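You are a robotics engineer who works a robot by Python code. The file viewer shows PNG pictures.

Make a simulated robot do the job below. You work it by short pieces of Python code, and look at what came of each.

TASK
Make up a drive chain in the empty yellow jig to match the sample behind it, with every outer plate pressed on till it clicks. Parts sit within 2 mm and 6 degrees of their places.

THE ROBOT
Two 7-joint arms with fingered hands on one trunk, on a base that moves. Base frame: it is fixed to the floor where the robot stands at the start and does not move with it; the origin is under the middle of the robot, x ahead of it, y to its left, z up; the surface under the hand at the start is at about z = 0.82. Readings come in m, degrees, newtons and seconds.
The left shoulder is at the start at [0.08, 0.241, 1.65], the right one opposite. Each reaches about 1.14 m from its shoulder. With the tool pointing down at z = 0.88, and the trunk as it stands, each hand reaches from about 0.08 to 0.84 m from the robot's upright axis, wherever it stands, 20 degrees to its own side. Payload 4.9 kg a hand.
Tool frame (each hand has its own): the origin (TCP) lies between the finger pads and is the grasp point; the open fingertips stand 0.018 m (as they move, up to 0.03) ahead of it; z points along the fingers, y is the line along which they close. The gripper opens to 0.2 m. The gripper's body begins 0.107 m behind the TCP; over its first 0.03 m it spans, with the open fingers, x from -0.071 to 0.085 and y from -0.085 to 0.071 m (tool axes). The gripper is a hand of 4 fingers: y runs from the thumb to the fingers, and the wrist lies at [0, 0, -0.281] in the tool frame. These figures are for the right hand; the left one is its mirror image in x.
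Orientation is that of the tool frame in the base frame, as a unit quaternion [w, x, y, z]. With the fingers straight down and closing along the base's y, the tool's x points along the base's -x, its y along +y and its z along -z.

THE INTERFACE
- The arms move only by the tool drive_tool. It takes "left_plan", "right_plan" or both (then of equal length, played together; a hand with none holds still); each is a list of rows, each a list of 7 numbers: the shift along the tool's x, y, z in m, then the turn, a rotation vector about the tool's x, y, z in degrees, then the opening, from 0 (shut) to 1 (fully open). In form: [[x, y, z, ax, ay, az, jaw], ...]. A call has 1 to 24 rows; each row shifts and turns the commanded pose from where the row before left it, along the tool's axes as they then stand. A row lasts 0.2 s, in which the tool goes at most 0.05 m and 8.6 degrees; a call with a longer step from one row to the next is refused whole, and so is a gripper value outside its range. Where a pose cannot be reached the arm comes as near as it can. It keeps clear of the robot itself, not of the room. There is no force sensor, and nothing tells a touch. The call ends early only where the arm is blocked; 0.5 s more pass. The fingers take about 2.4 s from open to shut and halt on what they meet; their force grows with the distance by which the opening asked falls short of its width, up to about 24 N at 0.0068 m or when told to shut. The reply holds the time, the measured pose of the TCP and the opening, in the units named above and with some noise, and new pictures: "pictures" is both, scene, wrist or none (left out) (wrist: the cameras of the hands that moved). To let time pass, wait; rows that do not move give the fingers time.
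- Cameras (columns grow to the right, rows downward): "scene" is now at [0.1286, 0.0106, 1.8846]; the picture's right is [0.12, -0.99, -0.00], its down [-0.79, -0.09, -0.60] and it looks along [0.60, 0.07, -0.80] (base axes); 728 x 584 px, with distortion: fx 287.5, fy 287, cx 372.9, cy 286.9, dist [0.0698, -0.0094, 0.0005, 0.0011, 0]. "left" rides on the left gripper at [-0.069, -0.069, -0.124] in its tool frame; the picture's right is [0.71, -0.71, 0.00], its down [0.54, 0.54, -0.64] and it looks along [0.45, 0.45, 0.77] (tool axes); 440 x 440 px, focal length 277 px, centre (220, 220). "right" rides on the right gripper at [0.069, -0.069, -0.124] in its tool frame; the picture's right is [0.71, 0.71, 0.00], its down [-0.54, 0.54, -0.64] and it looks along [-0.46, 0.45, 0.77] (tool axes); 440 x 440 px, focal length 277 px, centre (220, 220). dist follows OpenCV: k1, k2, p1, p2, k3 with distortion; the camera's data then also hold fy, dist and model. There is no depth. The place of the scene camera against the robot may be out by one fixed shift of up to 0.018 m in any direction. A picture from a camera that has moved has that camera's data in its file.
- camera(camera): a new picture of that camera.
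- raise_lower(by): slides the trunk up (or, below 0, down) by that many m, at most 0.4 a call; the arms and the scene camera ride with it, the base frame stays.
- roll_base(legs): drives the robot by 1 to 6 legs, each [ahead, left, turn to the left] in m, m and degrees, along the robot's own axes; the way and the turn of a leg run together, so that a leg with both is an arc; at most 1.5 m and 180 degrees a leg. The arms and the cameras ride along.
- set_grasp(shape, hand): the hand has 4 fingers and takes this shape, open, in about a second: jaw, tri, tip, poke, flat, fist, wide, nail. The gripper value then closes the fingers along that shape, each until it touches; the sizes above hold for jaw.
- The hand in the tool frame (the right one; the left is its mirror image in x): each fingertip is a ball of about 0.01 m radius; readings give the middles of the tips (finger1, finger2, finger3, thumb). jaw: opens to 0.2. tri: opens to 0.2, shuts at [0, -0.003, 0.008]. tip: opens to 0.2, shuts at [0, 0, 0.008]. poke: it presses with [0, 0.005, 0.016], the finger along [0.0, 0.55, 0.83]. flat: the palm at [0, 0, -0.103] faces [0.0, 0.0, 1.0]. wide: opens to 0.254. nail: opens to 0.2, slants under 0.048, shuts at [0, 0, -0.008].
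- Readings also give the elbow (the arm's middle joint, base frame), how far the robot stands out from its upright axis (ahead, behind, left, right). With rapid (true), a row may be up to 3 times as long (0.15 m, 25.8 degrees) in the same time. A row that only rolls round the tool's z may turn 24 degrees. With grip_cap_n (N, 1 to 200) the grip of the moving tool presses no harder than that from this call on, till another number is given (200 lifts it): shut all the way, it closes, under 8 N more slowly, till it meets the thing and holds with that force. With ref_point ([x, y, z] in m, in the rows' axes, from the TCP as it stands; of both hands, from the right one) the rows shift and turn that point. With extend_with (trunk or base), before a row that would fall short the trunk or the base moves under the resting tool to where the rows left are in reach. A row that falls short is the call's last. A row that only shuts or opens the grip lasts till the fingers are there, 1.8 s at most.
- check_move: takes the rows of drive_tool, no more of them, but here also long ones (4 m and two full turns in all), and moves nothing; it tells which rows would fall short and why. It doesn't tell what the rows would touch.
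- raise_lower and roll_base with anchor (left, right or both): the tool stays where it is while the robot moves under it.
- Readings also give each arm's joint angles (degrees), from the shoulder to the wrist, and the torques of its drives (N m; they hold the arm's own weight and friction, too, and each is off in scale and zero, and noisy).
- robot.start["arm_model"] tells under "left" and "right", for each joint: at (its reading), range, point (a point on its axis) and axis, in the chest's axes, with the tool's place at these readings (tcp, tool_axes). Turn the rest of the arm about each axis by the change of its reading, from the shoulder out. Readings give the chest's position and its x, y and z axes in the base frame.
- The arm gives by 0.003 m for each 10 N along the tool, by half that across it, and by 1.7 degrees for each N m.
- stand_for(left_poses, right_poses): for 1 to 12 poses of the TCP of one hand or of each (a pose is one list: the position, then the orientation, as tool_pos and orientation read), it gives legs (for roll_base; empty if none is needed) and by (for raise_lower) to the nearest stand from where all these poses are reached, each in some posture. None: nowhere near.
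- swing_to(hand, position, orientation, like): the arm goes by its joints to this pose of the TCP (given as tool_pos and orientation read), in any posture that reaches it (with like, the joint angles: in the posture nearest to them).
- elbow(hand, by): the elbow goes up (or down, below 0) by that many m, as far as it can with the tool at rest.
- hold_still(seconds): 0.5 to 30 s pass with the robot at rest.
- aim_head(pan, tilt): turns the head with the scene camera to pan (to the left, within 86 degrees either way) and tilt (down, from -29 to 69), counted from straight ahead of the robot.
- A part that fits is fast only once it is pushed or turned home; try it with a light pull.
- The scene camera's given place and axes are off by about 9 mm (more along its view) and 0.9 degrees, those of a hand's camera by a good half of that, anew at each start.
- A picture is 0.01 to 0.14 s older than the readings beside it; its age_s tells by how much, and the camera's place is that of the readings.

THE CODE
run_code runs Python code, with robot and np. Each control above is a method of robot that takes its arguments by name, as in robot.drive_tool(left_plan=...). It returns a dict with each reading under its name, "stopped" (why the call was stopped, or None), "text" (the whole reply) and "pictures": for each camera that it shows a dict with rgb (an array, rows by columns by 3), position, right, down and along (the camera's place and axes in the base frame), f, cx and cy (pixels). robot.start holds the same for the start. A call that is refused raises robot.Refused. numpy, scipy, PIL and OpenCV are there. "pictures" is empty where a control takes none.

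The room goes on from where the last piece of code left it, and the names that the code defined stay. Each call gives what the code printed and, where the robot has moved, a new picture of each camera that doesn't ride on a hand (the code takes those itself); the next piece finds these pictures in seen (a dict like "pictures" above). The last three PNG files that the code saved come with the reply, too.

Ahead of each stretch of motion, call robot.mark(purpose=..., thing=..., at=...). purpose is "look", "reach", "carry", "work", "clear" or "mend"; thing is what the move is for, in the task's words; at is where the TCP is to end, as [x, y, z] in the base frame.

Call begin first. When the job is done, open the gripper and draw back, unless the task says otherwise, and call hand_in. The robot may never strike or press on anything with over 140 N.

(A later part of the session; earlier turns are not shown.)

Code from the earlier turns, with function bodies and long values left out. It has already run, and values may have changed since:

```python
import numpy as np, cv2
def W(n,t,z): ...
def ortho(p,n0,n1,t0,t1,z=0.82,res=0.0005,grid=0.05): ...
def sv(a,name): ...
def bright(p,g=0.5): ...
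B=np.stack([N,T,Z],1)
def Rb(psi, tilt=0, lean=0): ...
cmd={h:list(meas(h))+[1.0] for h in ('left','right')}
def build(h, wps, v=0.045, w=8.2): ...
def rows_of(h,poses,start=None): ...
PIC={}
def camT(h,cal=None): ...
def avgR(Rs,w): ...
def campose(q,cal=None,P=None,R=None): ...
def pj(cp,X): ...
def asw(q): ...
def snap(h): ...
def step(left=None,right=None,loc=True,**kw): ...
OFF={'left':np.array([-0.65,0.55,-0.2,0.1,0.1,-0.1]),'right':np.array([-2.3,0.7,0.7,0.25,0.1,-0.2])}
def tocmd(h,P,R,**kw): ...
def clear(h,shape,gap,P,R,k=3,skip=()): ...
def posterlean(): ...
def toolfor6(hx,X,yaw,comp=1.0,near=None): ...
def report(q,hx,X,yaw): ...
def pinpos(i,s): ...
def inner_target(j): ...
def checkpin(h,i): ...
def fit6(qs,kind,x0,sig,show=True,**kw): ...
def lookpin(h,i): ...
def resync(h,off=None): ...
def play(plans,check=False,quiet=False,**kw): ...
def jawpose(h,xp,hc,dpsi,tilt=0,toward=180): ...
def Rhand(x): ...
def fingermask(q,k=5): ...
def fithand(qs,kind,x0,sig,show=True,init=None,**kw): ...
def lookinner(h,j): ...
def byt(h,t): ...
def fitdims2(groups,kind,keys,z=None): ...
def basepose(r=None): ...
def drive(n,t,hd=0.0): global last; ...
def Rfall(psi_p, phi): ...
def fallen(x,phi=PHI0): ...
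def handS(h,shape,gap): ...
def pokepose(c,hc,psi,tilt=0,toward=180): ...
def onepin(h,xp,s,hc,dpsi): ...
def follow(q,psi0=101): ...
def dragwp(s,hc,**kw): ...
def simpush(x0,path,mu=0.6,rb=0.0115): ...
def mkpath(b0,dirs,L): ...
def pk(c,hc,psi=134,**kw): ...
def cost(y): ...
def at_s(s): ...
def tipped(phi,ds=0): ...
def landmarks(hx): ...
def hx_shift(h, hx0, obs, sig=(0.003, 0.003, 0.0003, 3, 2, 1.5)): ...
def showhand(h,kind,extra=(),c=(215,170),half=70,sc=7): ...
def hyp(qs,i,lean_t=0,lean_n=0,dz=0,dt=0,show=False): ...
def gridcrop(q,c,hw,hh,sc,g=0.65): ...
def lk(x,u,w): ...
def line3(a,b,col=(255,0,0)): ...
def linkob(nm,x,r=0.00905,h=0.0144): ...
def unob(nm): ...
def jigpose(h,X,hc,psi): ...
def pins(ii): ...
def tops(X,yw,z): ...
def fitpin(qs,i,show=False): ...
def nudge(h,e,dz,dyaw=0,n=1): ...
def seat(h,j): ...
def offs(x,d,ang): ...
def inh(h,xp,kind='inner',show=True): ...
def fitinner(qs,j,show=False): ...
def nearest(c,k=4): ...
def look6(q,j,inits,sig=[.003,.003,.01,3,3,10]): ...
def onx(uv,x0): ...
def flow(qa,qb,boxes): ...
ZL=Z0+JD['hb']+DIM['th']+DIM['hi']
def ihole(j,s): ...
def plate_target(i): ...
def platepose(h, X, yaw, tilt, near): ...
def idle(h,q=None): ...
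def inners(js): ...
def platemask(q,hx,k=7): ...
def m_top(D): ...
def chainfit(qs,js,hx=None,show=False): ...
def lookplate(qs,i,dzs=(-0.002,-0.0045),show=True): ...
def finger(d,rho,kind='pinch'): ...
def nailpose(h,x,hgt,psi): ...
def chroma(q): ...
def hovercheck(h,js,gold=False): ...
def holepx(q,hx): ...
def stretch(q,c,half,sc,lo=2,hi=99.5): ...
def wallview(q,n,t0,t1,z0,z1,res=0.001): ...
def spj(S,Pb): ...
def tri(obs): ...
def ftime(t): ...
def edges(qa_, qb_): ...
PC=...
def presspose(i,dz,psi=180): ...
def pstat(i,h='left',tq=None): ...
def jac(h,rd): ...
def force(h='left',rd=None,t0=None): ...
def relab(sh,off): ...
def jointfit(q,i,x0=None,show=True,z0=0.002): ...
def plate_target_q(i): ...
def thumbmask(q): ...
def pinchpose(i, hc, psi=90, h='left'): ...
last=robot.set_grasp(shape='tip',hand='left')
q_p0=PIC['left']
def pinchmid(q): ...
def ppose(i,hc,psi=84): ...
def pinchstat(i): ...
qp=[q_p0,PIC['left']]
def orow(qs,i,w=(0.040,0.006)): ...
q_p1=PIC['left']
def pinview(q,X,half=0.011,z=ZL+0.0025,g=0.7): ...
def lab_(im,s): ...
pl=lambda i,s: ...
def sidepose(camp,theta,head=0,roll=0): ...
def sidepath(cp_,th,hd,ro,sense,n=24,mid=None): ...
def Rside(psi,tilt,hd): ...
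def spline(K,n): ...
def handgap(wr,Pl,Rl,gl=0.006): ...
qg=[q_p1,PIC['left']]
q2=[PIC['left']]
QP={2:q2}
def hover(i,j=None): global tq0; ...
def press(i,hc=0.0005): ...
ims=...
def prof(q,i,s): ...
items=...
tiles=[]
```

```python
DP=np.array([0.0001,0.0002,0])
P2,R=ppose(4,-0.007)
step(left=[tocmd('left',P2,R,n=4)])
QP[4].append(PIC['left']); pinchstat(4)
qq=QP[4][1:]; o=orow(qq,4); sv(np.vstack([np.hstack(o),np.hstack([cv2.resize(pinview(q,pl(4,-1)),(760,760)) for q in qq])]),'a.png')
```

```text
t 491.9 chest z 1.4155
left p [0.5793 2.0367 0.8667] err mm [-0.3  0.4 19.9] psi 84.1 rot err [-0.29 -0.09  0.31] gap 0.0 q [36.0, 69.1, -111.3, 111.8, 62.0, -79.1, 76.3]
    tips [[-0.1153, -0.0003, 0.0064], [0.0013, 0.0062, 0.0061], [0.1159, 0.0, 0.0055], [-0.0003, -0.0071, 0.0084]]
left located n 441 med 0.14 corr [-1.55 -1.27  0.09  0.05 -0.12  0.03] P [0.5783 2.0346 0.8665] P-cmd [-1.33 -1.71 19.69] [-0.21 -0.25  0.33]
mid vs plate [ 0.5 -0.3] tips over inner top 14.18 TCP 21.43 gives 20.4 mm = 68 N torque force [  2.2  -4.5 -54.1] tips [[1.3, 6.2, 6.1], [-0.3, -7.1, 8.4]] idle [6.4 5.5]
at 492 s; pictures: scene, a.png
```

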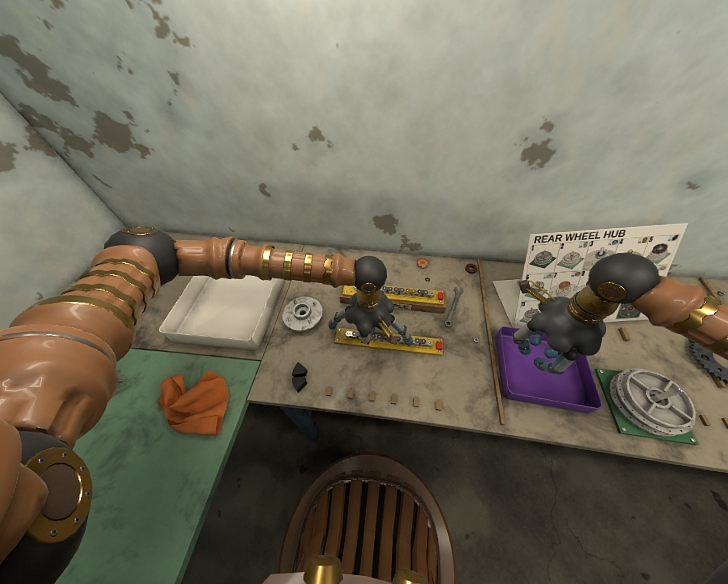

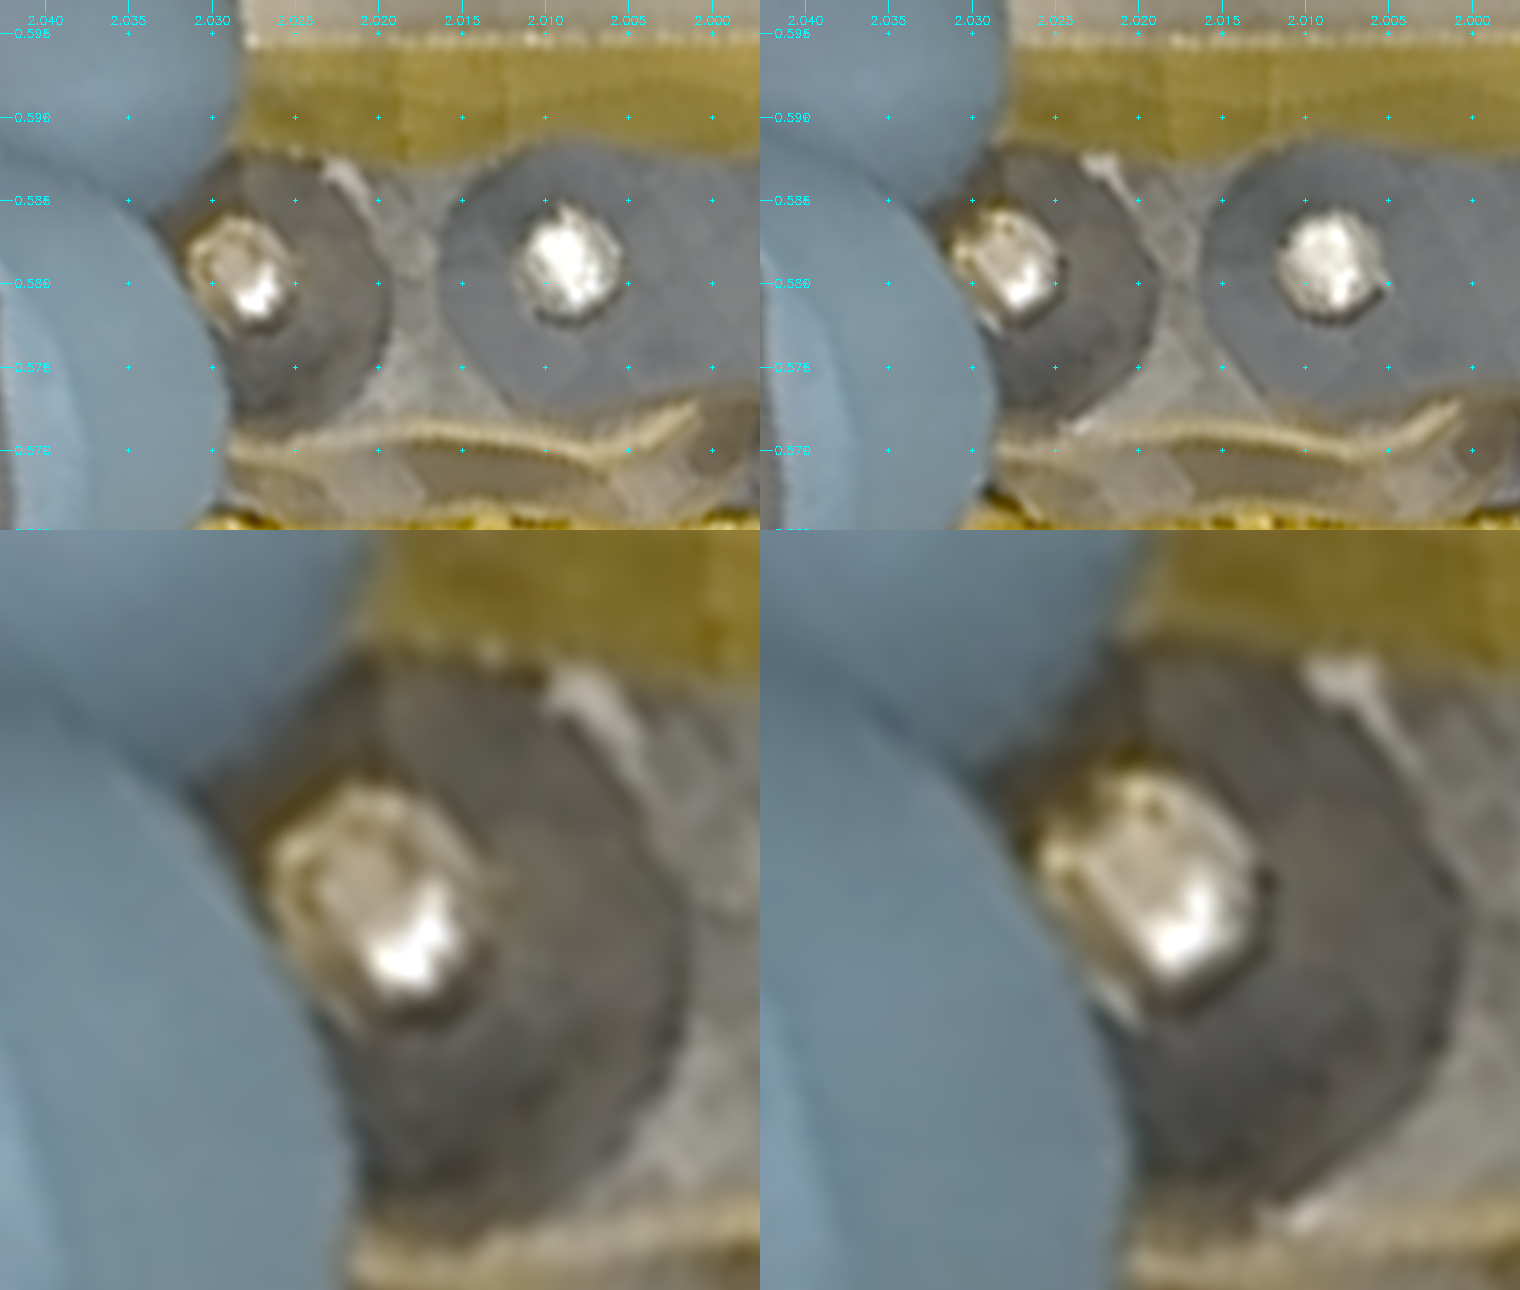

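```python
DP=np.array([0.0002,0.0003,0]); hover(5,4)
ims=[ortho(asw(bright(q,0.7)),0.565,0.597,1.994,2.084,z=ZL,res=0.00006,grid=0.005)[:530,:1500] for q in (QP[4][0],QP[5][0])]
sv(np.vstack(ims),'a.png')
```

```text
t 494.0 chest z 1.4154
left p [0.5781 2.0754 0.8749] err mm [-1.2  1.  -0.9] psi 84.1 rot err [-0.13  0.21  0.31] gap 0.0 q [41.0, 71.3, -112.7, 115.2, 62.7, -78.7, 74.5]
    tips [[-0.1153, -0.0003, 0.0064], [0.0012, 0.0071, 0.0075], [0.1159, 0.0, 0.0055], [0.0004, -0.0079, 0.0091]]
left located n 169 med 0.31 corr [-1.29 -0.3   0.02  0.1  -0.24 -0.01] P [0.5772 2.0746 0.8747] P-cmd [-2.09  0.16 -1.04] [-0.   -0.07  0.29]
mid vs plate [-0.1  2. ] tips over inner top 21.40 TCP 29.70 gives -0.3 mm = -1 N torque force [-0.8  0.4 -0. ] tips [[1.2, 7.1, 7.5], [0.4, -7.9, 9.1]] idle [6.4 5.5]
at 494 s; pictures: scene, a.png
```

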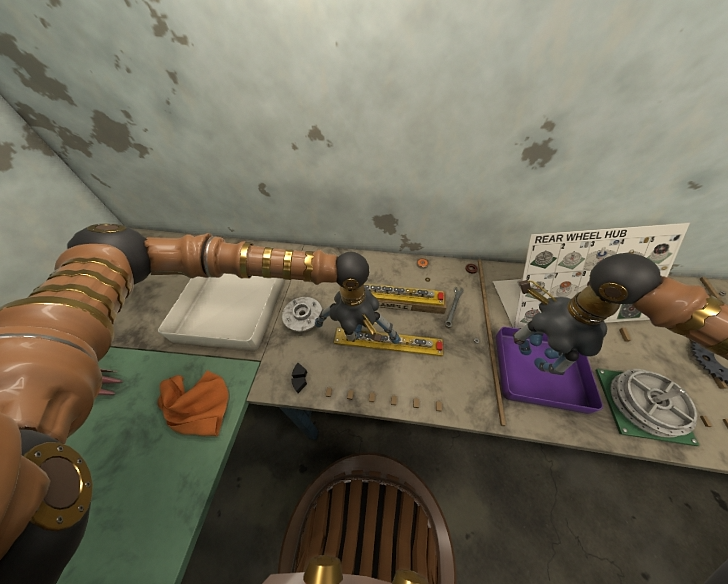

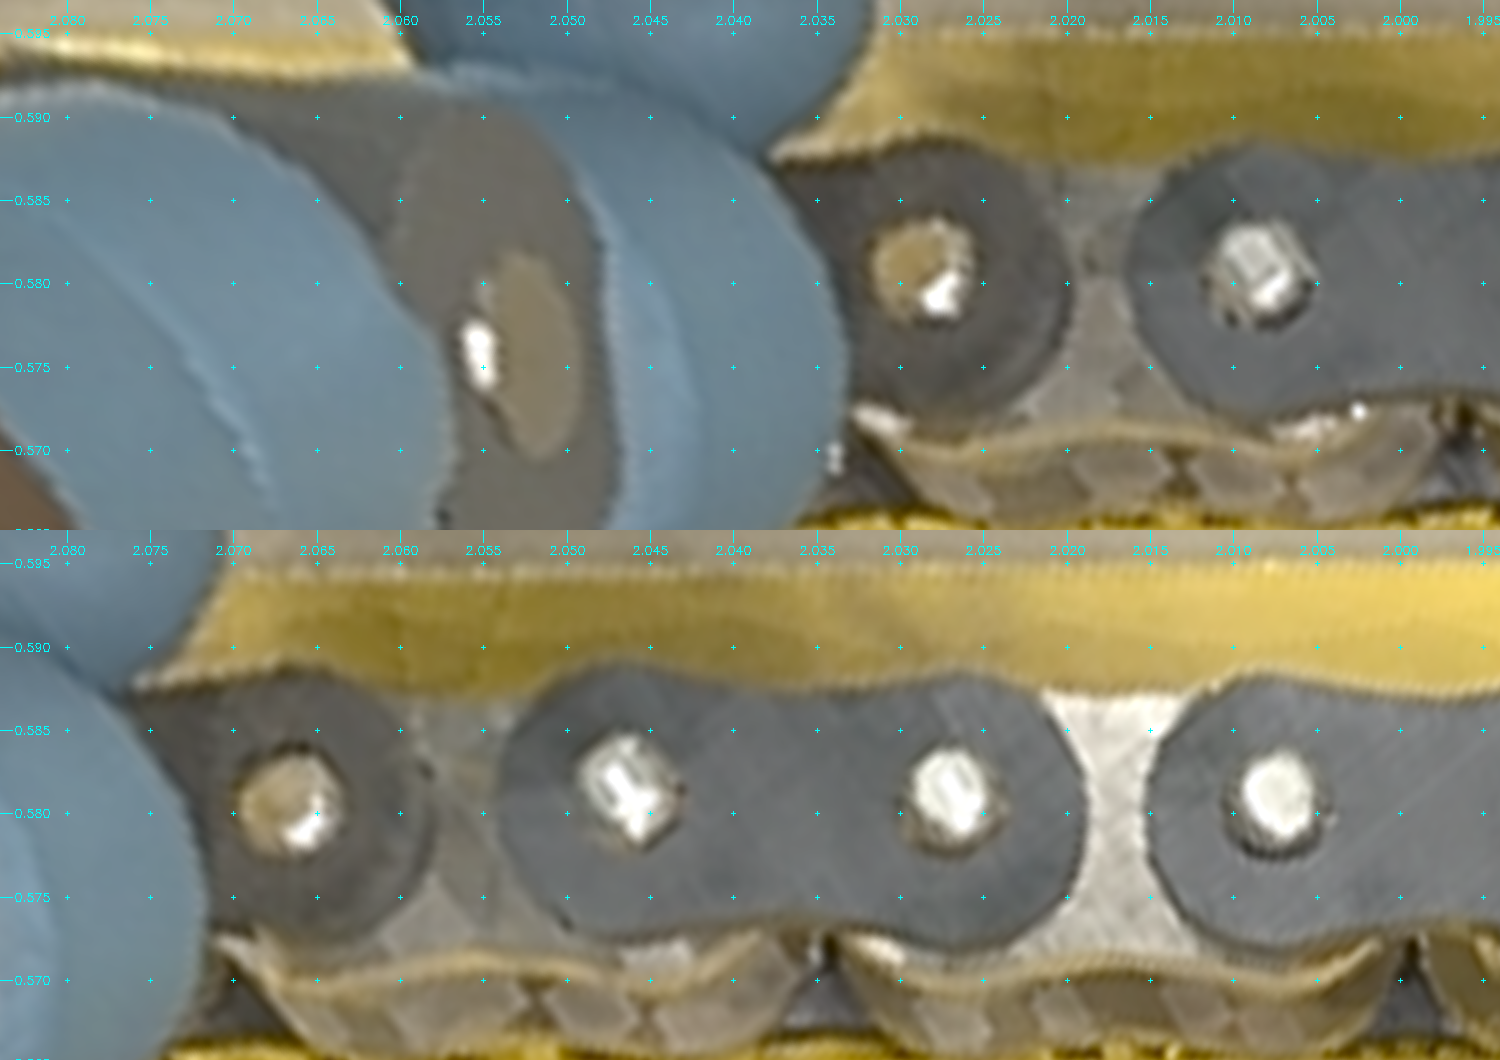

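```python
DP=np.array([-0.0002,-0.0002,0]); press(5,-0.0015)
```

```text
t 495.8 chest z 1.4147
left p [0.5797 2.0732 0.8664] err mm [ 0.8 -0.3 14. ] psi 84.1 rot err [-0.22 -0.1   0.33] gap 0.0 q [40.9, 70.3, -113.0, 113.9, 61.9, -78.2, 73.8]
    tips [[-0.1153, -0.0003, 0.0064], [0.0012, 0.0066, 0.0056], [0.1159, 0.0, 0.0055], [-0.0004, -0.0087, 0.0081]]
left located n 372 med 0.21 corr [-1.82  0.05 -0.01  0.1  -0.18 -0.04] P [0.5775 2.0734 0.8664] P-cmd [-1.33 -0.15 14.03] [-0.08 -0.35  0.29]
mid vs plate [-0.4  0.4] tips over inner top 14.58 TCP 21.42 gives 14.9 mm = 50 N torque force [  3.8  -5.  -43.5] tips [[1.2, 6.6, 5.6], [-0.4, -8.7, 8.1]] idle [6.4 5.5]
at 496 s; pictures: scene, a.png
```

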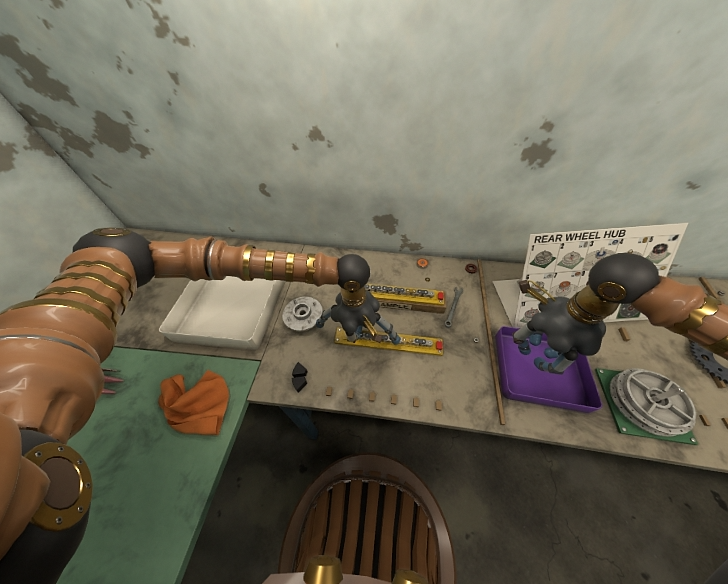

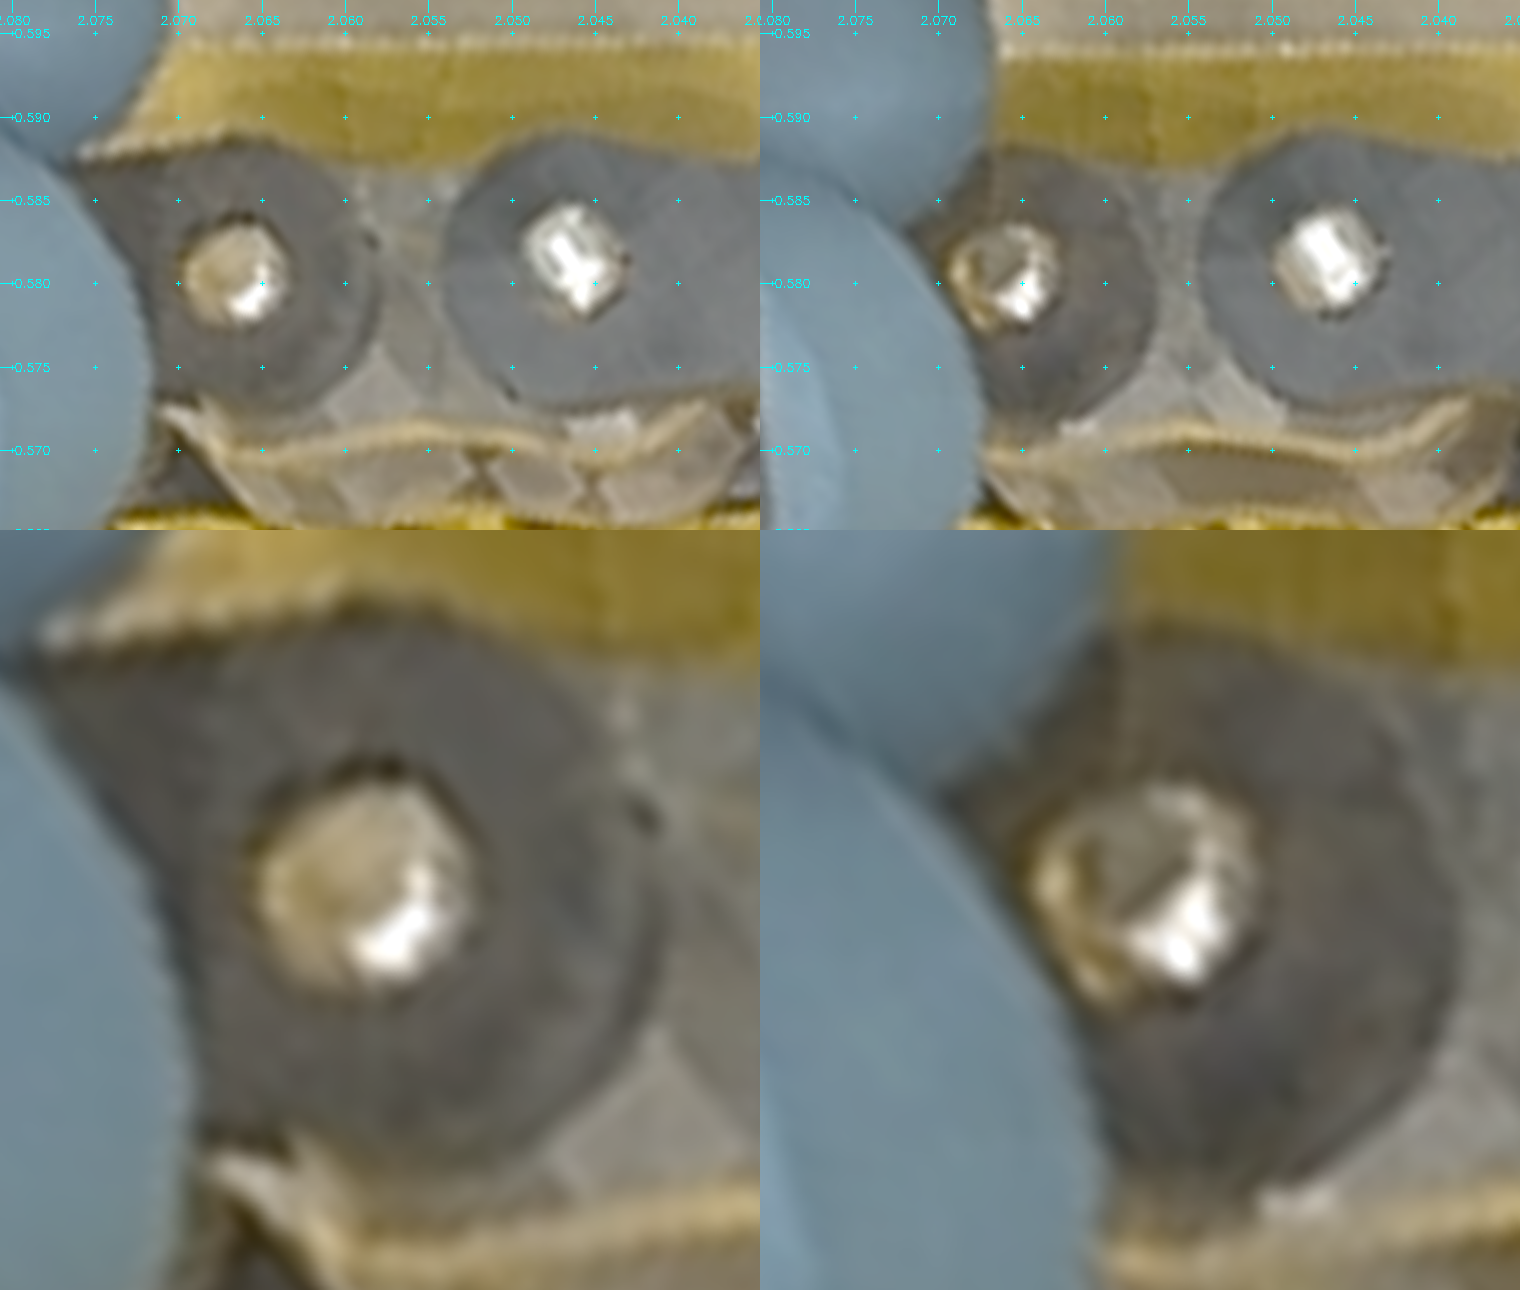

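```python
GL=0.12
SL=handS('left','tip',GL*0.2); cL,CL=camT('left'); SLv=SL[np.linalg.norm(SL[:,:3]-cL,axis=1)>0.04]
def visible(P,R,X):
    Xt=(X-P)@R; d=Xt-cL; L=np.linalg.norm(d); d/=L; uv=pj((cL,CL),Xt)
    if (Xt-cL)@CL[:,2]<0.05 or uv.min()<14 or uv.max()>426 or uv[1]>345: return False
    v=SLv[:,:3]-cL; a=np.clip(v@d,0,L); return (np.linalg.norm(v-a[:,None]*d,axis=1)-SLv[:,3]).min()>0.006
def score(P,R):
    cp=campose(dict(h='left',P=P,R=R)); o=[]
    for i in range(6):
        ok=all(visible(P,R,np.r_[PC[i]+[0,s*0.016],ZL]) for s in (-1,0,1)); X=np.r_[PC[i],ZL]; v=cp[0]-X
        o.append((np.linalg.norm(pj(cp,X+[0,0,.001])-pj(cp,X)) if ok else 0,np.degrees(np.arctan2(v[2],np.hypot(*v[:2])))))
    return np.array(o)
rng=np.random.default_rng(1); C1=[]
for it in range(6000):
    hd=rng.uniform(-65,-20); ro=rng.uniform(55,100); ti=rng.uniform(52,75); R=Rside(hd+ro,ti,hd)
    az=np.radians(hd+rng.uniform(-15,30)); D=rng.uniform(0.14,0.24); cp_=np.r_[PC[4]-D*np.array([np.cos(az),np.sin(az)]),rng.uniform(0.862,0.89)]
    P=cp_-R@cL; s=score(P,R)
    if s[3:,0].min()<1.4 or s[3:,1].max()>11: continue
    P2=P+[0.0018,-0.115,0]
    c=min(clear('left','tip',GL*0.2,p,R,1)[0][0] for p in (P,(P+P2)/2,P2)); low=clear('left','tip',GL*0.2,P,R,1)[-1][1]
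    if c<14 or low<20: continue
    C1.append((s[3:,0].mean(),hd,ro,ti,P,s,c,low))
C1.sort(key=lambda a:-a[0]); print(len(C1))
for c in C1[:12]: print('%.2f hd %.0f ro %.0f tilt %.0f'%c[:4],c[4].round(3),c[5][:,0].round(1),c[5][3:,1].round(),c[6],c[7])
```

```text
160
2.60 hd -47 ro 62 tilt 75 [0.578 2.039 0.923] [1.5 1.7 1.9 2.2 2.5 3.1] [ 8.  9. 11.] 22.1 30.6
2.43 hd -64 ro 74 tilt 68 [0.639 2.069 0.891] [1.3 1.4 1.7 1.9 2.3 3. ] [6. 7. 9.] 17.4 23.9
2.42 hd -54 ro 61 tilt 71 [0.596 2.053 0.913] [1.3 1.5 1.7 2.  2.4 2.9] [ 7.  9. 11.] 14.6 20.2
2.37 hd -33 ro 58 tilt 73 [0.565 2.034 0.923] [1.6 1.8 1.9 2.1 2.3 2.7] [ 9. 10. 10.] 24.7 22.2
2.34 hd -21 ro 62 tilt 70 [0.584 2.056 0.912] [0.  0.  2.2 2.2 2.3 2.5] [ 9. 10. 10.] 21.8 21.8
2.32 hd -26 ro 64 tilt 70 [0.587 2.061 0.911] [0.  0.  2.1 2.2 2.3 2.5] [ 9. 10. 11.] 20.7 25.0
2.29 hd -37 ro 64 tilt 74 [0.582 2.082 0.923] [0.  0.  0.  2.1 2.3 2.5] [ 8.  9. 10.] 26.2 33.0
2.28 hd -32 ro 64 tilt 71 [0.58  2.047 0.911] [0.  1.8 1.9 2.1 2.3 2.5] [8. 9. 9.] 20.6 25.9
2.21 hd -26 ro 61 tilt 71 [0.567 2.04  0.919] [0.  1.8 1.9 2.1 2.2 2.4] [10. 10. 11.] 24.8 27.8
2.21 hd -36 ro 69 tilt 74 [0.581 2.081 0.915] [0.  0.  0.  2.  2.2 2.4] [7. 7. 8.] 19.4 27.5
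2.21 hd -29 ro 64 tilt 72 [0.581 2.083 0.912] [0.  0.  0.  2.1 2.2 2.4] [6. 7. 8.] 17.8 25.2
2.18 hd -61 ro 57 tilt 74 [0.603 2.095 0.927] [1.2 1.4 1.5 1.8 2.1 2.6] [ 7.  8. 10.] 27.3 24.3
at 496 s; pictures: none, as the robot has not moved
```

```python
rng=np.random.default_rng(2); C2=[]
for it in range(5000):
    hd=rng.uniform(-55,-28); ro=rng.uniform(48,70); ti=rng.uniform(68,78); R=Rside(hd+ro,ti,hd)
    P=np.array([rng.uniform(0.55,0.60),rng.uniform(2.0,2.05),rng.uniform(0.915,0.935)]); s=score(P,R)
    if s[:,0].min()<1.5 or s[:,1].max()>11.5: continue
    c=clear('left','tip',GL*0.2,P,R,1)
    if c[0][0]<21 or c[-1][1]<24: continue
    C2.append((s[:,0].min(),hd,ro,ti,P,s,c))
C2.sort(key=lambda a:-a[0]); print(len(C2))
pL=cmd['left'][0].copy()
def lookpath(c):
    _,hd,ro,ti,P,s,_=c; Pu=ppose(5,0.045)[0]
    K=[[0,*Pu,84,0,hd],[0.45,*(Pu*0.55+P*0.45+[0,0,0.025]),84+(hd+ro-84)*0.5,ti*0.42,hd],[1,*P,hd+ro,ti,hd]]
    R0=Rb(84); return [tocmd('left',ppose(5,0.020)[0],R0,n=2),tocmd('left',Pu,R0,n=1,g=GL)]+[tocmd('left',x['p'],x['R'],g=GL) for x in spline(K,16)]
for c in C2[:8]:
    print('%.2f hd %.0f ro %.0f tilt %.0f'%c[:4],c[4].round(3),c[5][:,0].round(1),c[5][:,1].round(),c[6])
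    w=lookpath(c); ps=build('left',w)
    print('   ',min(clear('left','tip',GL*0.2,p+OFF['left'][:3]*1e-3,R,1)[0] for p,R,g in ps[3:]),len(ps),robot.check_move(left_plan=rows_of('left',ps[:24]))['text'].split('\n')[0][:200])
```

```text
26
1.71 hd -30 ro 59 tilt 73 [0.561 2.026 0.927] [1.7 1.8 2.  2.1 2.3 2.6] [ 7.  8.  9. 10. 11. 11.] [(26.7, 'wood4'), ('low', 28.2)]
    (26.6, 'wood4') 19 left hand would fall short: row 19 (row 19: joint 3 at its end (1 is at the shoulder); short by 0.003 m and 4.0 degrees; another posture of the arm reaches the last pose; with extend_with the robot lo
1.64 hd -32 ro 58 tilt 73 [0.557 2.029 0.926] [1.6 1.8 1.9 2.1 2.3 2.6] [ 7.  7.  8.  9. 10. 11.] [(24.9, 'wood4'), ('low', 26.8)]
    (24.9, 'wood4') 19 left hand would fall short: row 19 (row 19: joint 3 at its end (1 is at the shoulder); short by 0.004 m and 5.0 degrees; another posture of the arm reaches the last pose; with extend_with the robot lo
1.63 hd -37 ro 60 tilt 73 [0.576 2.049 0.922] [1.6 1.8 1.9 2.1 2.4 2.7] [ 6.  6.  7.  8.  9. 10.] [(26.4, 'wood5'), ('low', 25.1)]
    (26.3, 'wood5') 19 every row is in reach
1.62 hd -31 ro 62 tilt 72 [0.554 2.035 0.923] [1.6 1.7 1.8 2.  2.1 2.3] [ 7.  7.  8.  9. 10. 10.] [(25.6, 'wood4'), ('low', 31.3)]
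    (25.5, 'wood4') 19 left hand would fall short: row 19 (row 19: joint 3 at its end (1 is at the shoulder); short by 0.006 m and 5.0 degrees; another posture of the arm reaches the last pose; with extend_with the robot lo
1.61 hd -40 ro 55 tilt 78 [0.556 2.037 0.933] [1.6 1.8 1.9 2.2 2.5 3. ] [5. 6. 7. 7. 8. 9.] [(21.8, 'wood5'), ('low', 24.3)]
    (21.8, 'wood5') 19 every row is in reach
1.60 hd -37 ro 62 tilt 74 [0.561 2.028 0.922] [1.6 1.7 1.9 2.1 2.3 2.6] [ 6.  6.  7.  8.  9. 10.] [(22.3, 'wood4'), ('low', 30.6)]
    (22.4, 'wood4') 19 every row is in reach
1.60 hd -32 ro 60 tilt 71 [0.566 2.044 0.92 ] [1.6 1.7 1.8 2.  2.2 2.4] [ 6.  7.  8.  9. 10. 11.] [(28.3, 'wood4'), ('low', 24.8)]
    (28.6, 'wood4') 19 every row is in reach
1.59 hd -31 ro 62 tilt 72 [0.551 2.038 0.924] [1.6 1.7 1.8 1.9 2.1 2.3] [ 7.  8.  9. 10. 10. 11.] [(27.5, 'wood4'), ('low', 33.4)]
    (27.5, 'wood4') 19 left hand would fall short: row 19 (row 19: joint 3 at its end (1 is at the shoulder); short by 0.006 m and 6.0 degrees; another posture of the arm reaches the last pose; with extend_with the robot lo
at 497 s; pictures: scene
```

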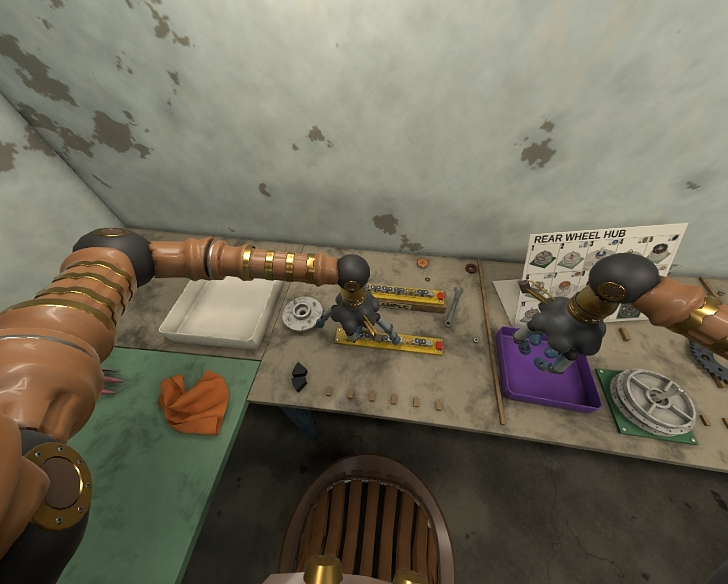

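```python
e=np.array(last['left_elbow']); print('elbow now',(B.T@e).round(3))
cL2=C2[2]; w=lookpath(cL2)
robot.mark(purpose='look',thing='outer plates',at=list(W(*cL2[4])))
step(left=w,loc=False); qs_=PIC['left']; print('elbow',(B.T@np.array(last['left_elbow'])).round(3))
sv(cv2.resize(qs_['rgb'],(1320,1320),interpolation=cv2.INTER_CUBIC),'a.png')
```

```text
elbow now [0.471 2.463 1.248]
t 501.2 chest z 1.4152
left p [0.5778 2.0489 0.9209] err mm [-0.5 -0.3 -1.7] psi -10.1 rot err [0.02 0.12 0.29] gap 0.0238 q [86.2, 54.5, -145.5, 124.9, -49.5, -28.0, 54.6]
    tips [[-0.1457, 0.0009, -0.0128], [0.0, 0.0221, 0.0086], [0.1451, -0.0003, -0.0133], [-0.0002, -0.0205, 0.0083]]
elbow [0.18  2.563 1.13 ]
at 501 s; pictures: scene, a.png
```

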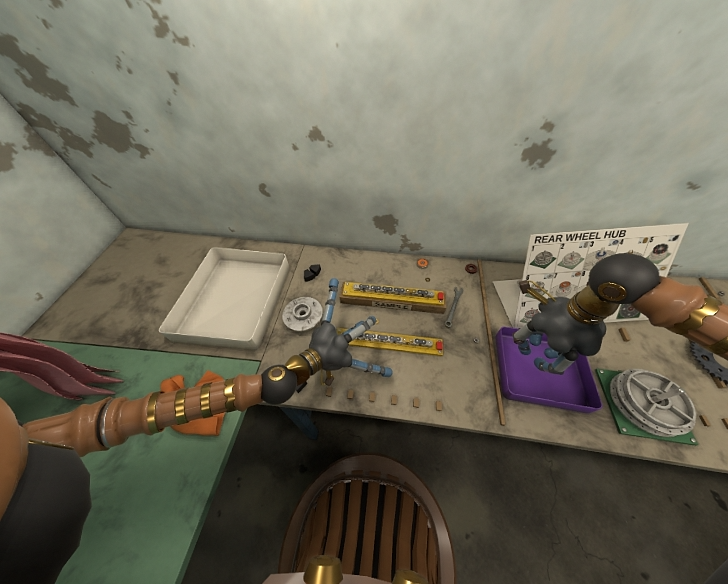

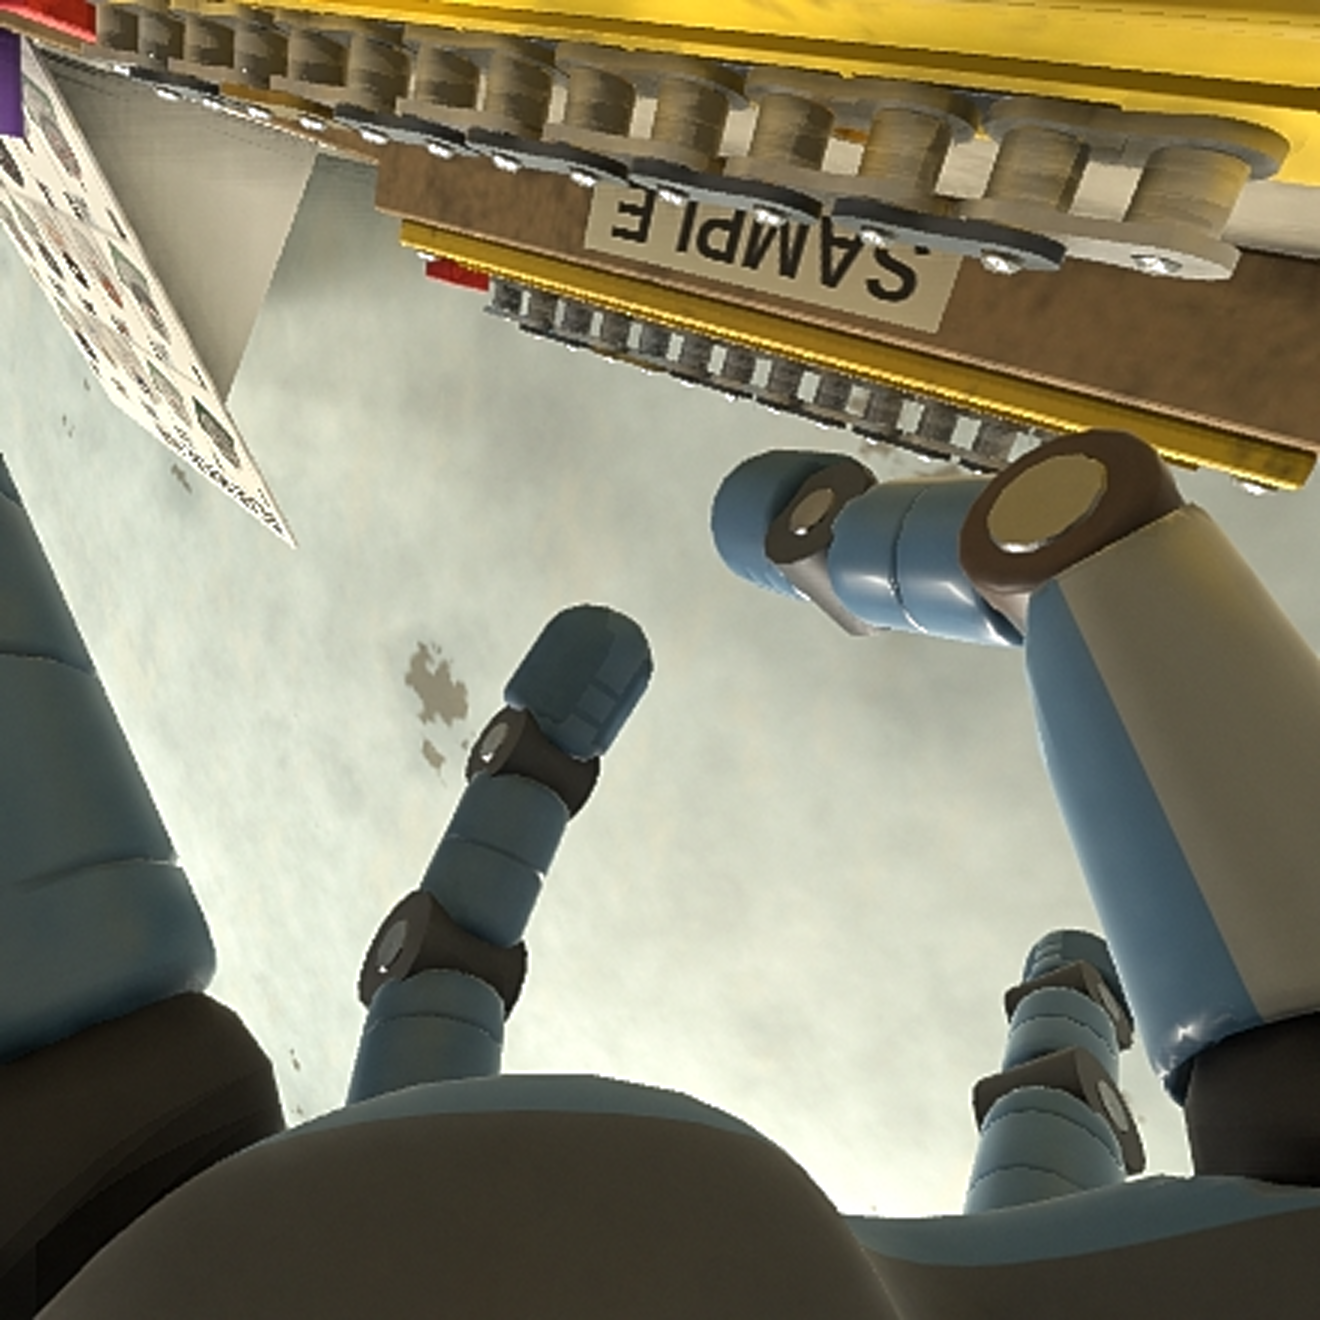

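```python
shots=[snap('left') for _ in range(8)]
avg=np.mean([s['rgb'].astype(np.float32) for s in shots],0)
qS=dict(shots[0]); qS['rgb']=avg.clip(0,255).astype(np.uint8); qS['P']=np.mean([s['P'] for s in shots],0); qS['R']=avgR([s['R'] for s in shots],[1]*8)
def sideim(q,t0,t1,z0,z1,nf,res=0.00006,g=0.7):
    tt,zz=np.meshgrid(np.arange(t1,t0,-res),np.arange(z1,z0,-res)); X=np.stack([nf(tt),tt,zz],-1); uv=pj(campose(q),X).astype(np.float32)
    o=cv2.remap(bright(q,g)['rgb'],uv[...,0],uv[...,1],cv2.INTER_CUBIC)
    for z in np.arange(np.ceil(z0*1000),z1*1000,1): j=int((z1-z/1000)/res); cv2.line(o,(0,j),(14 if z%5==0 else 6,j),(0,255,255),1)
    return o
nf=lambda t:0.5797-(t-1.9794)*0.0094
print(campose(qS)[0])
rows=[sideim(qS,a,a+0.10,0.828,0.856,nf)[:460,:1660] for a in (2.02,1.935,1.85)]
sv(np.vstack(rows),'a.png')
```

```text
[0.4448 2.1128 0.8699]
at 501 s; pictures: a.png
```

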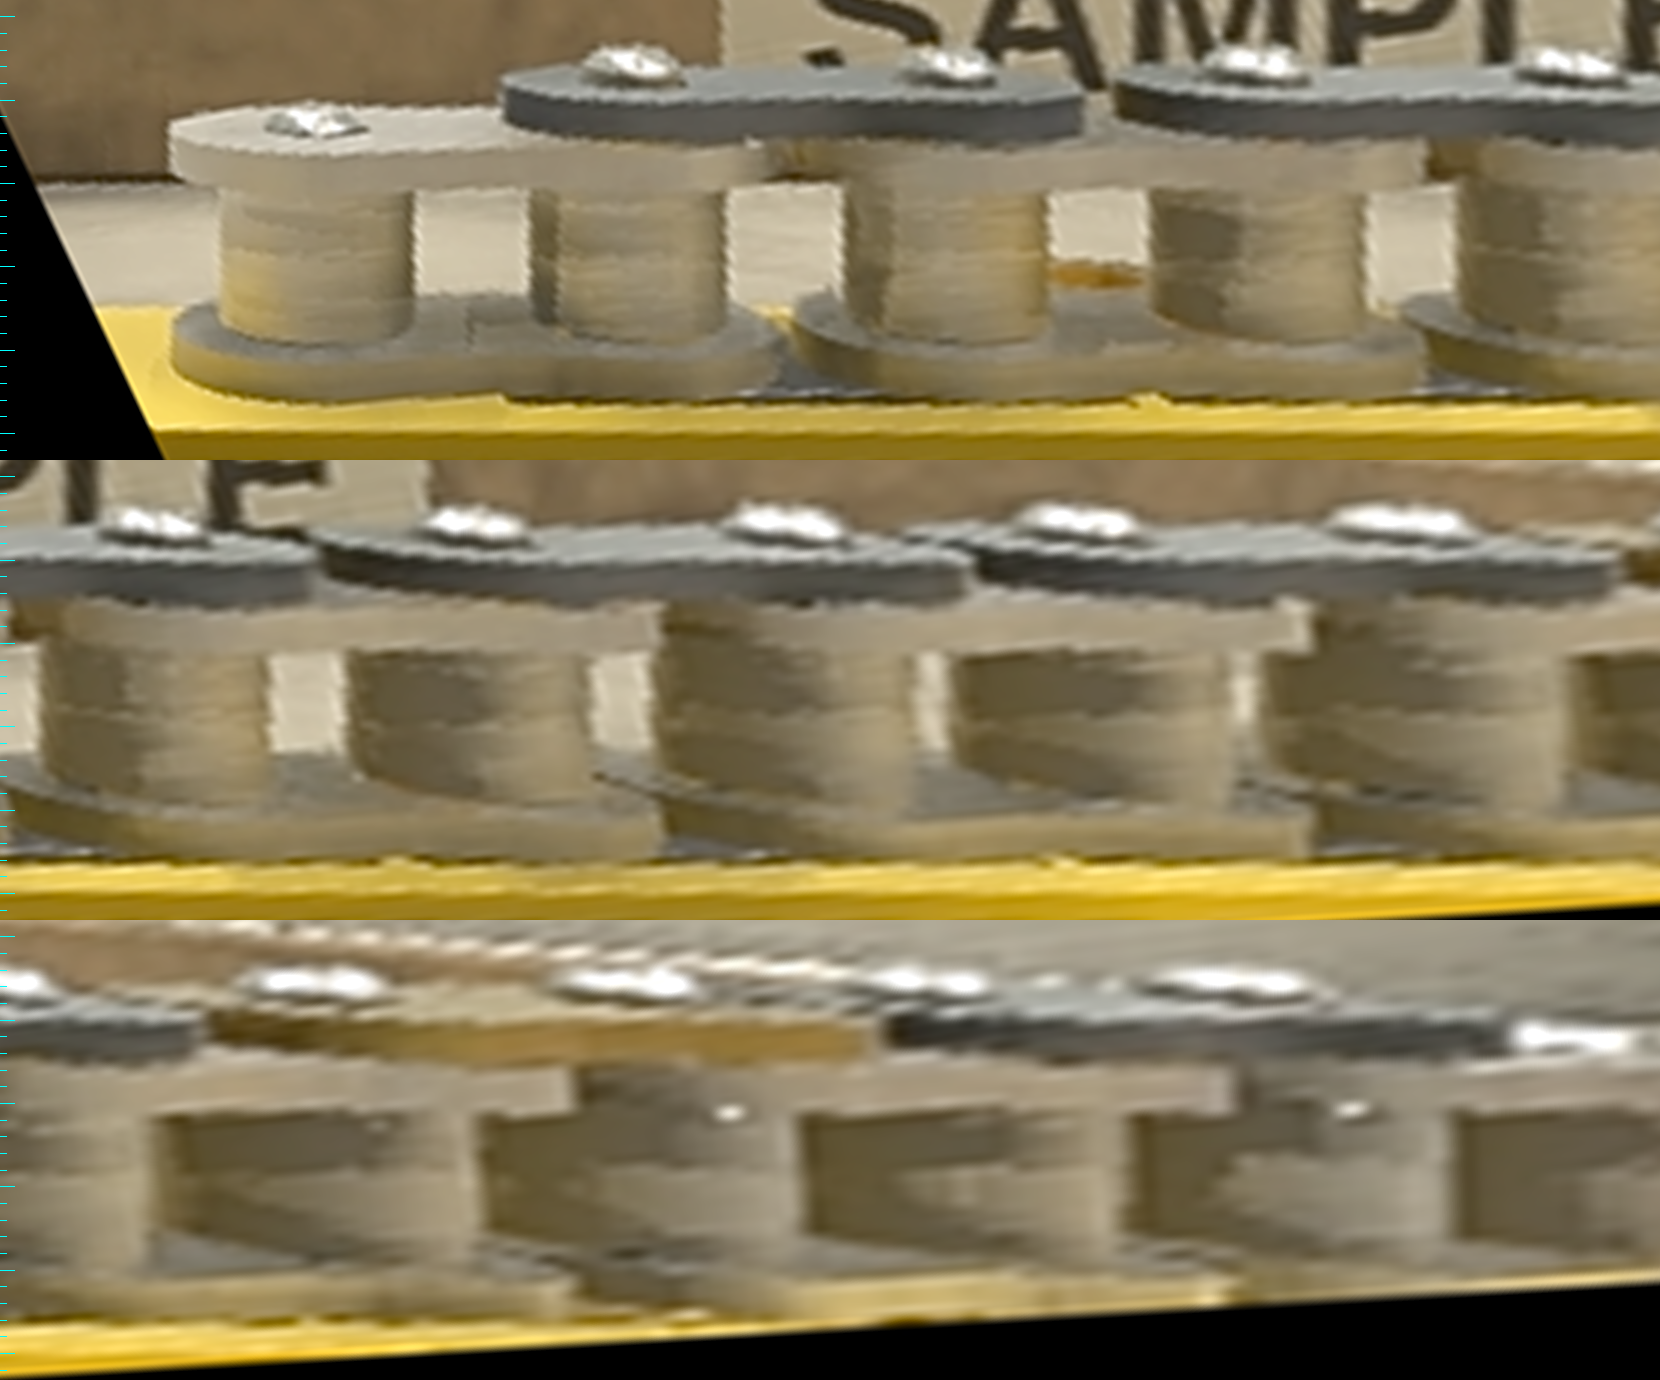

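```python
import matplotlib; matplotlib.use('Agg'); import matplotlib.pyplot as plt
from scipy.ndimage import map_coordinates
cpS=campose(qS)
def vprof(c,r,zs,span=25):
    d=cpS[0][:2]-c; a0=np.arctan2(d[1],d[0]); a0=np.pi+0.5*((a0-np.pi+np.pi)%(2*np.pi)-np.pi); out=[]
    for a in a0+np.radians(np.linspace(-span,span,9)):
        X=np.c_[np.full(len(zs),c[0]+r*np.cos(a)),np.full(len(zs),c[1]+r*np.sin(a)),zs]; uv=pj(cpS,X)
        out.append(np.stack([map_coordinates(avg[...,k],[uv[:,1],uv[:,0]],order=3,mode='nearest') for k in range(3)],1))
    return np.mean(out,0)
zs=np.arange(0.842,0.856,0.00005); fig,axs=plt.subplots(3,5,figsize=(18,11)); axs=axs.ravel()
pts=[('end',PC[5]+[0,0.0287])]+[('%d %s'%(i,'L' if s>0 else 'R'),pl(i,s)) for i in range(5,-1,-1) for s in (1,-1)]+[('end',PC[0]-[0,0.0287])]
for a,(nm,c) in zip(axs,pts):
    p=vprof(c,0.0082,zs)
    for k,col in enumerate('rgb'): a.plot(p[:,k],(zs-ZL)*1e3,col)
    a.set_title(nm); a.set_yticks(np.arange(-3,11)); a.grid()
plt.tight_layout(); plt.savefig('a.png',dpi=90)
nfs=lambda t:0.737+0*t
rows=[sideim(qS,a,a+0.14,0.862,0.892,nfs,res=0.000085)[:350,:1640] for a in (1.96,1.83)]
sv(np.vstack(rows),'b.png')
```

```text
Traceback (most recent call last):
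  File "code323", line 1, in <module>
    import matplotlib; matplotlib.use('Agg'); import matplotlib.pyplot as plt
    ^^^^^^^^^^^^^^^^^
ModuleNotFoundError: No module named 'matplotlib'
at 501 s; pictures: none, as the robot has not moved
```

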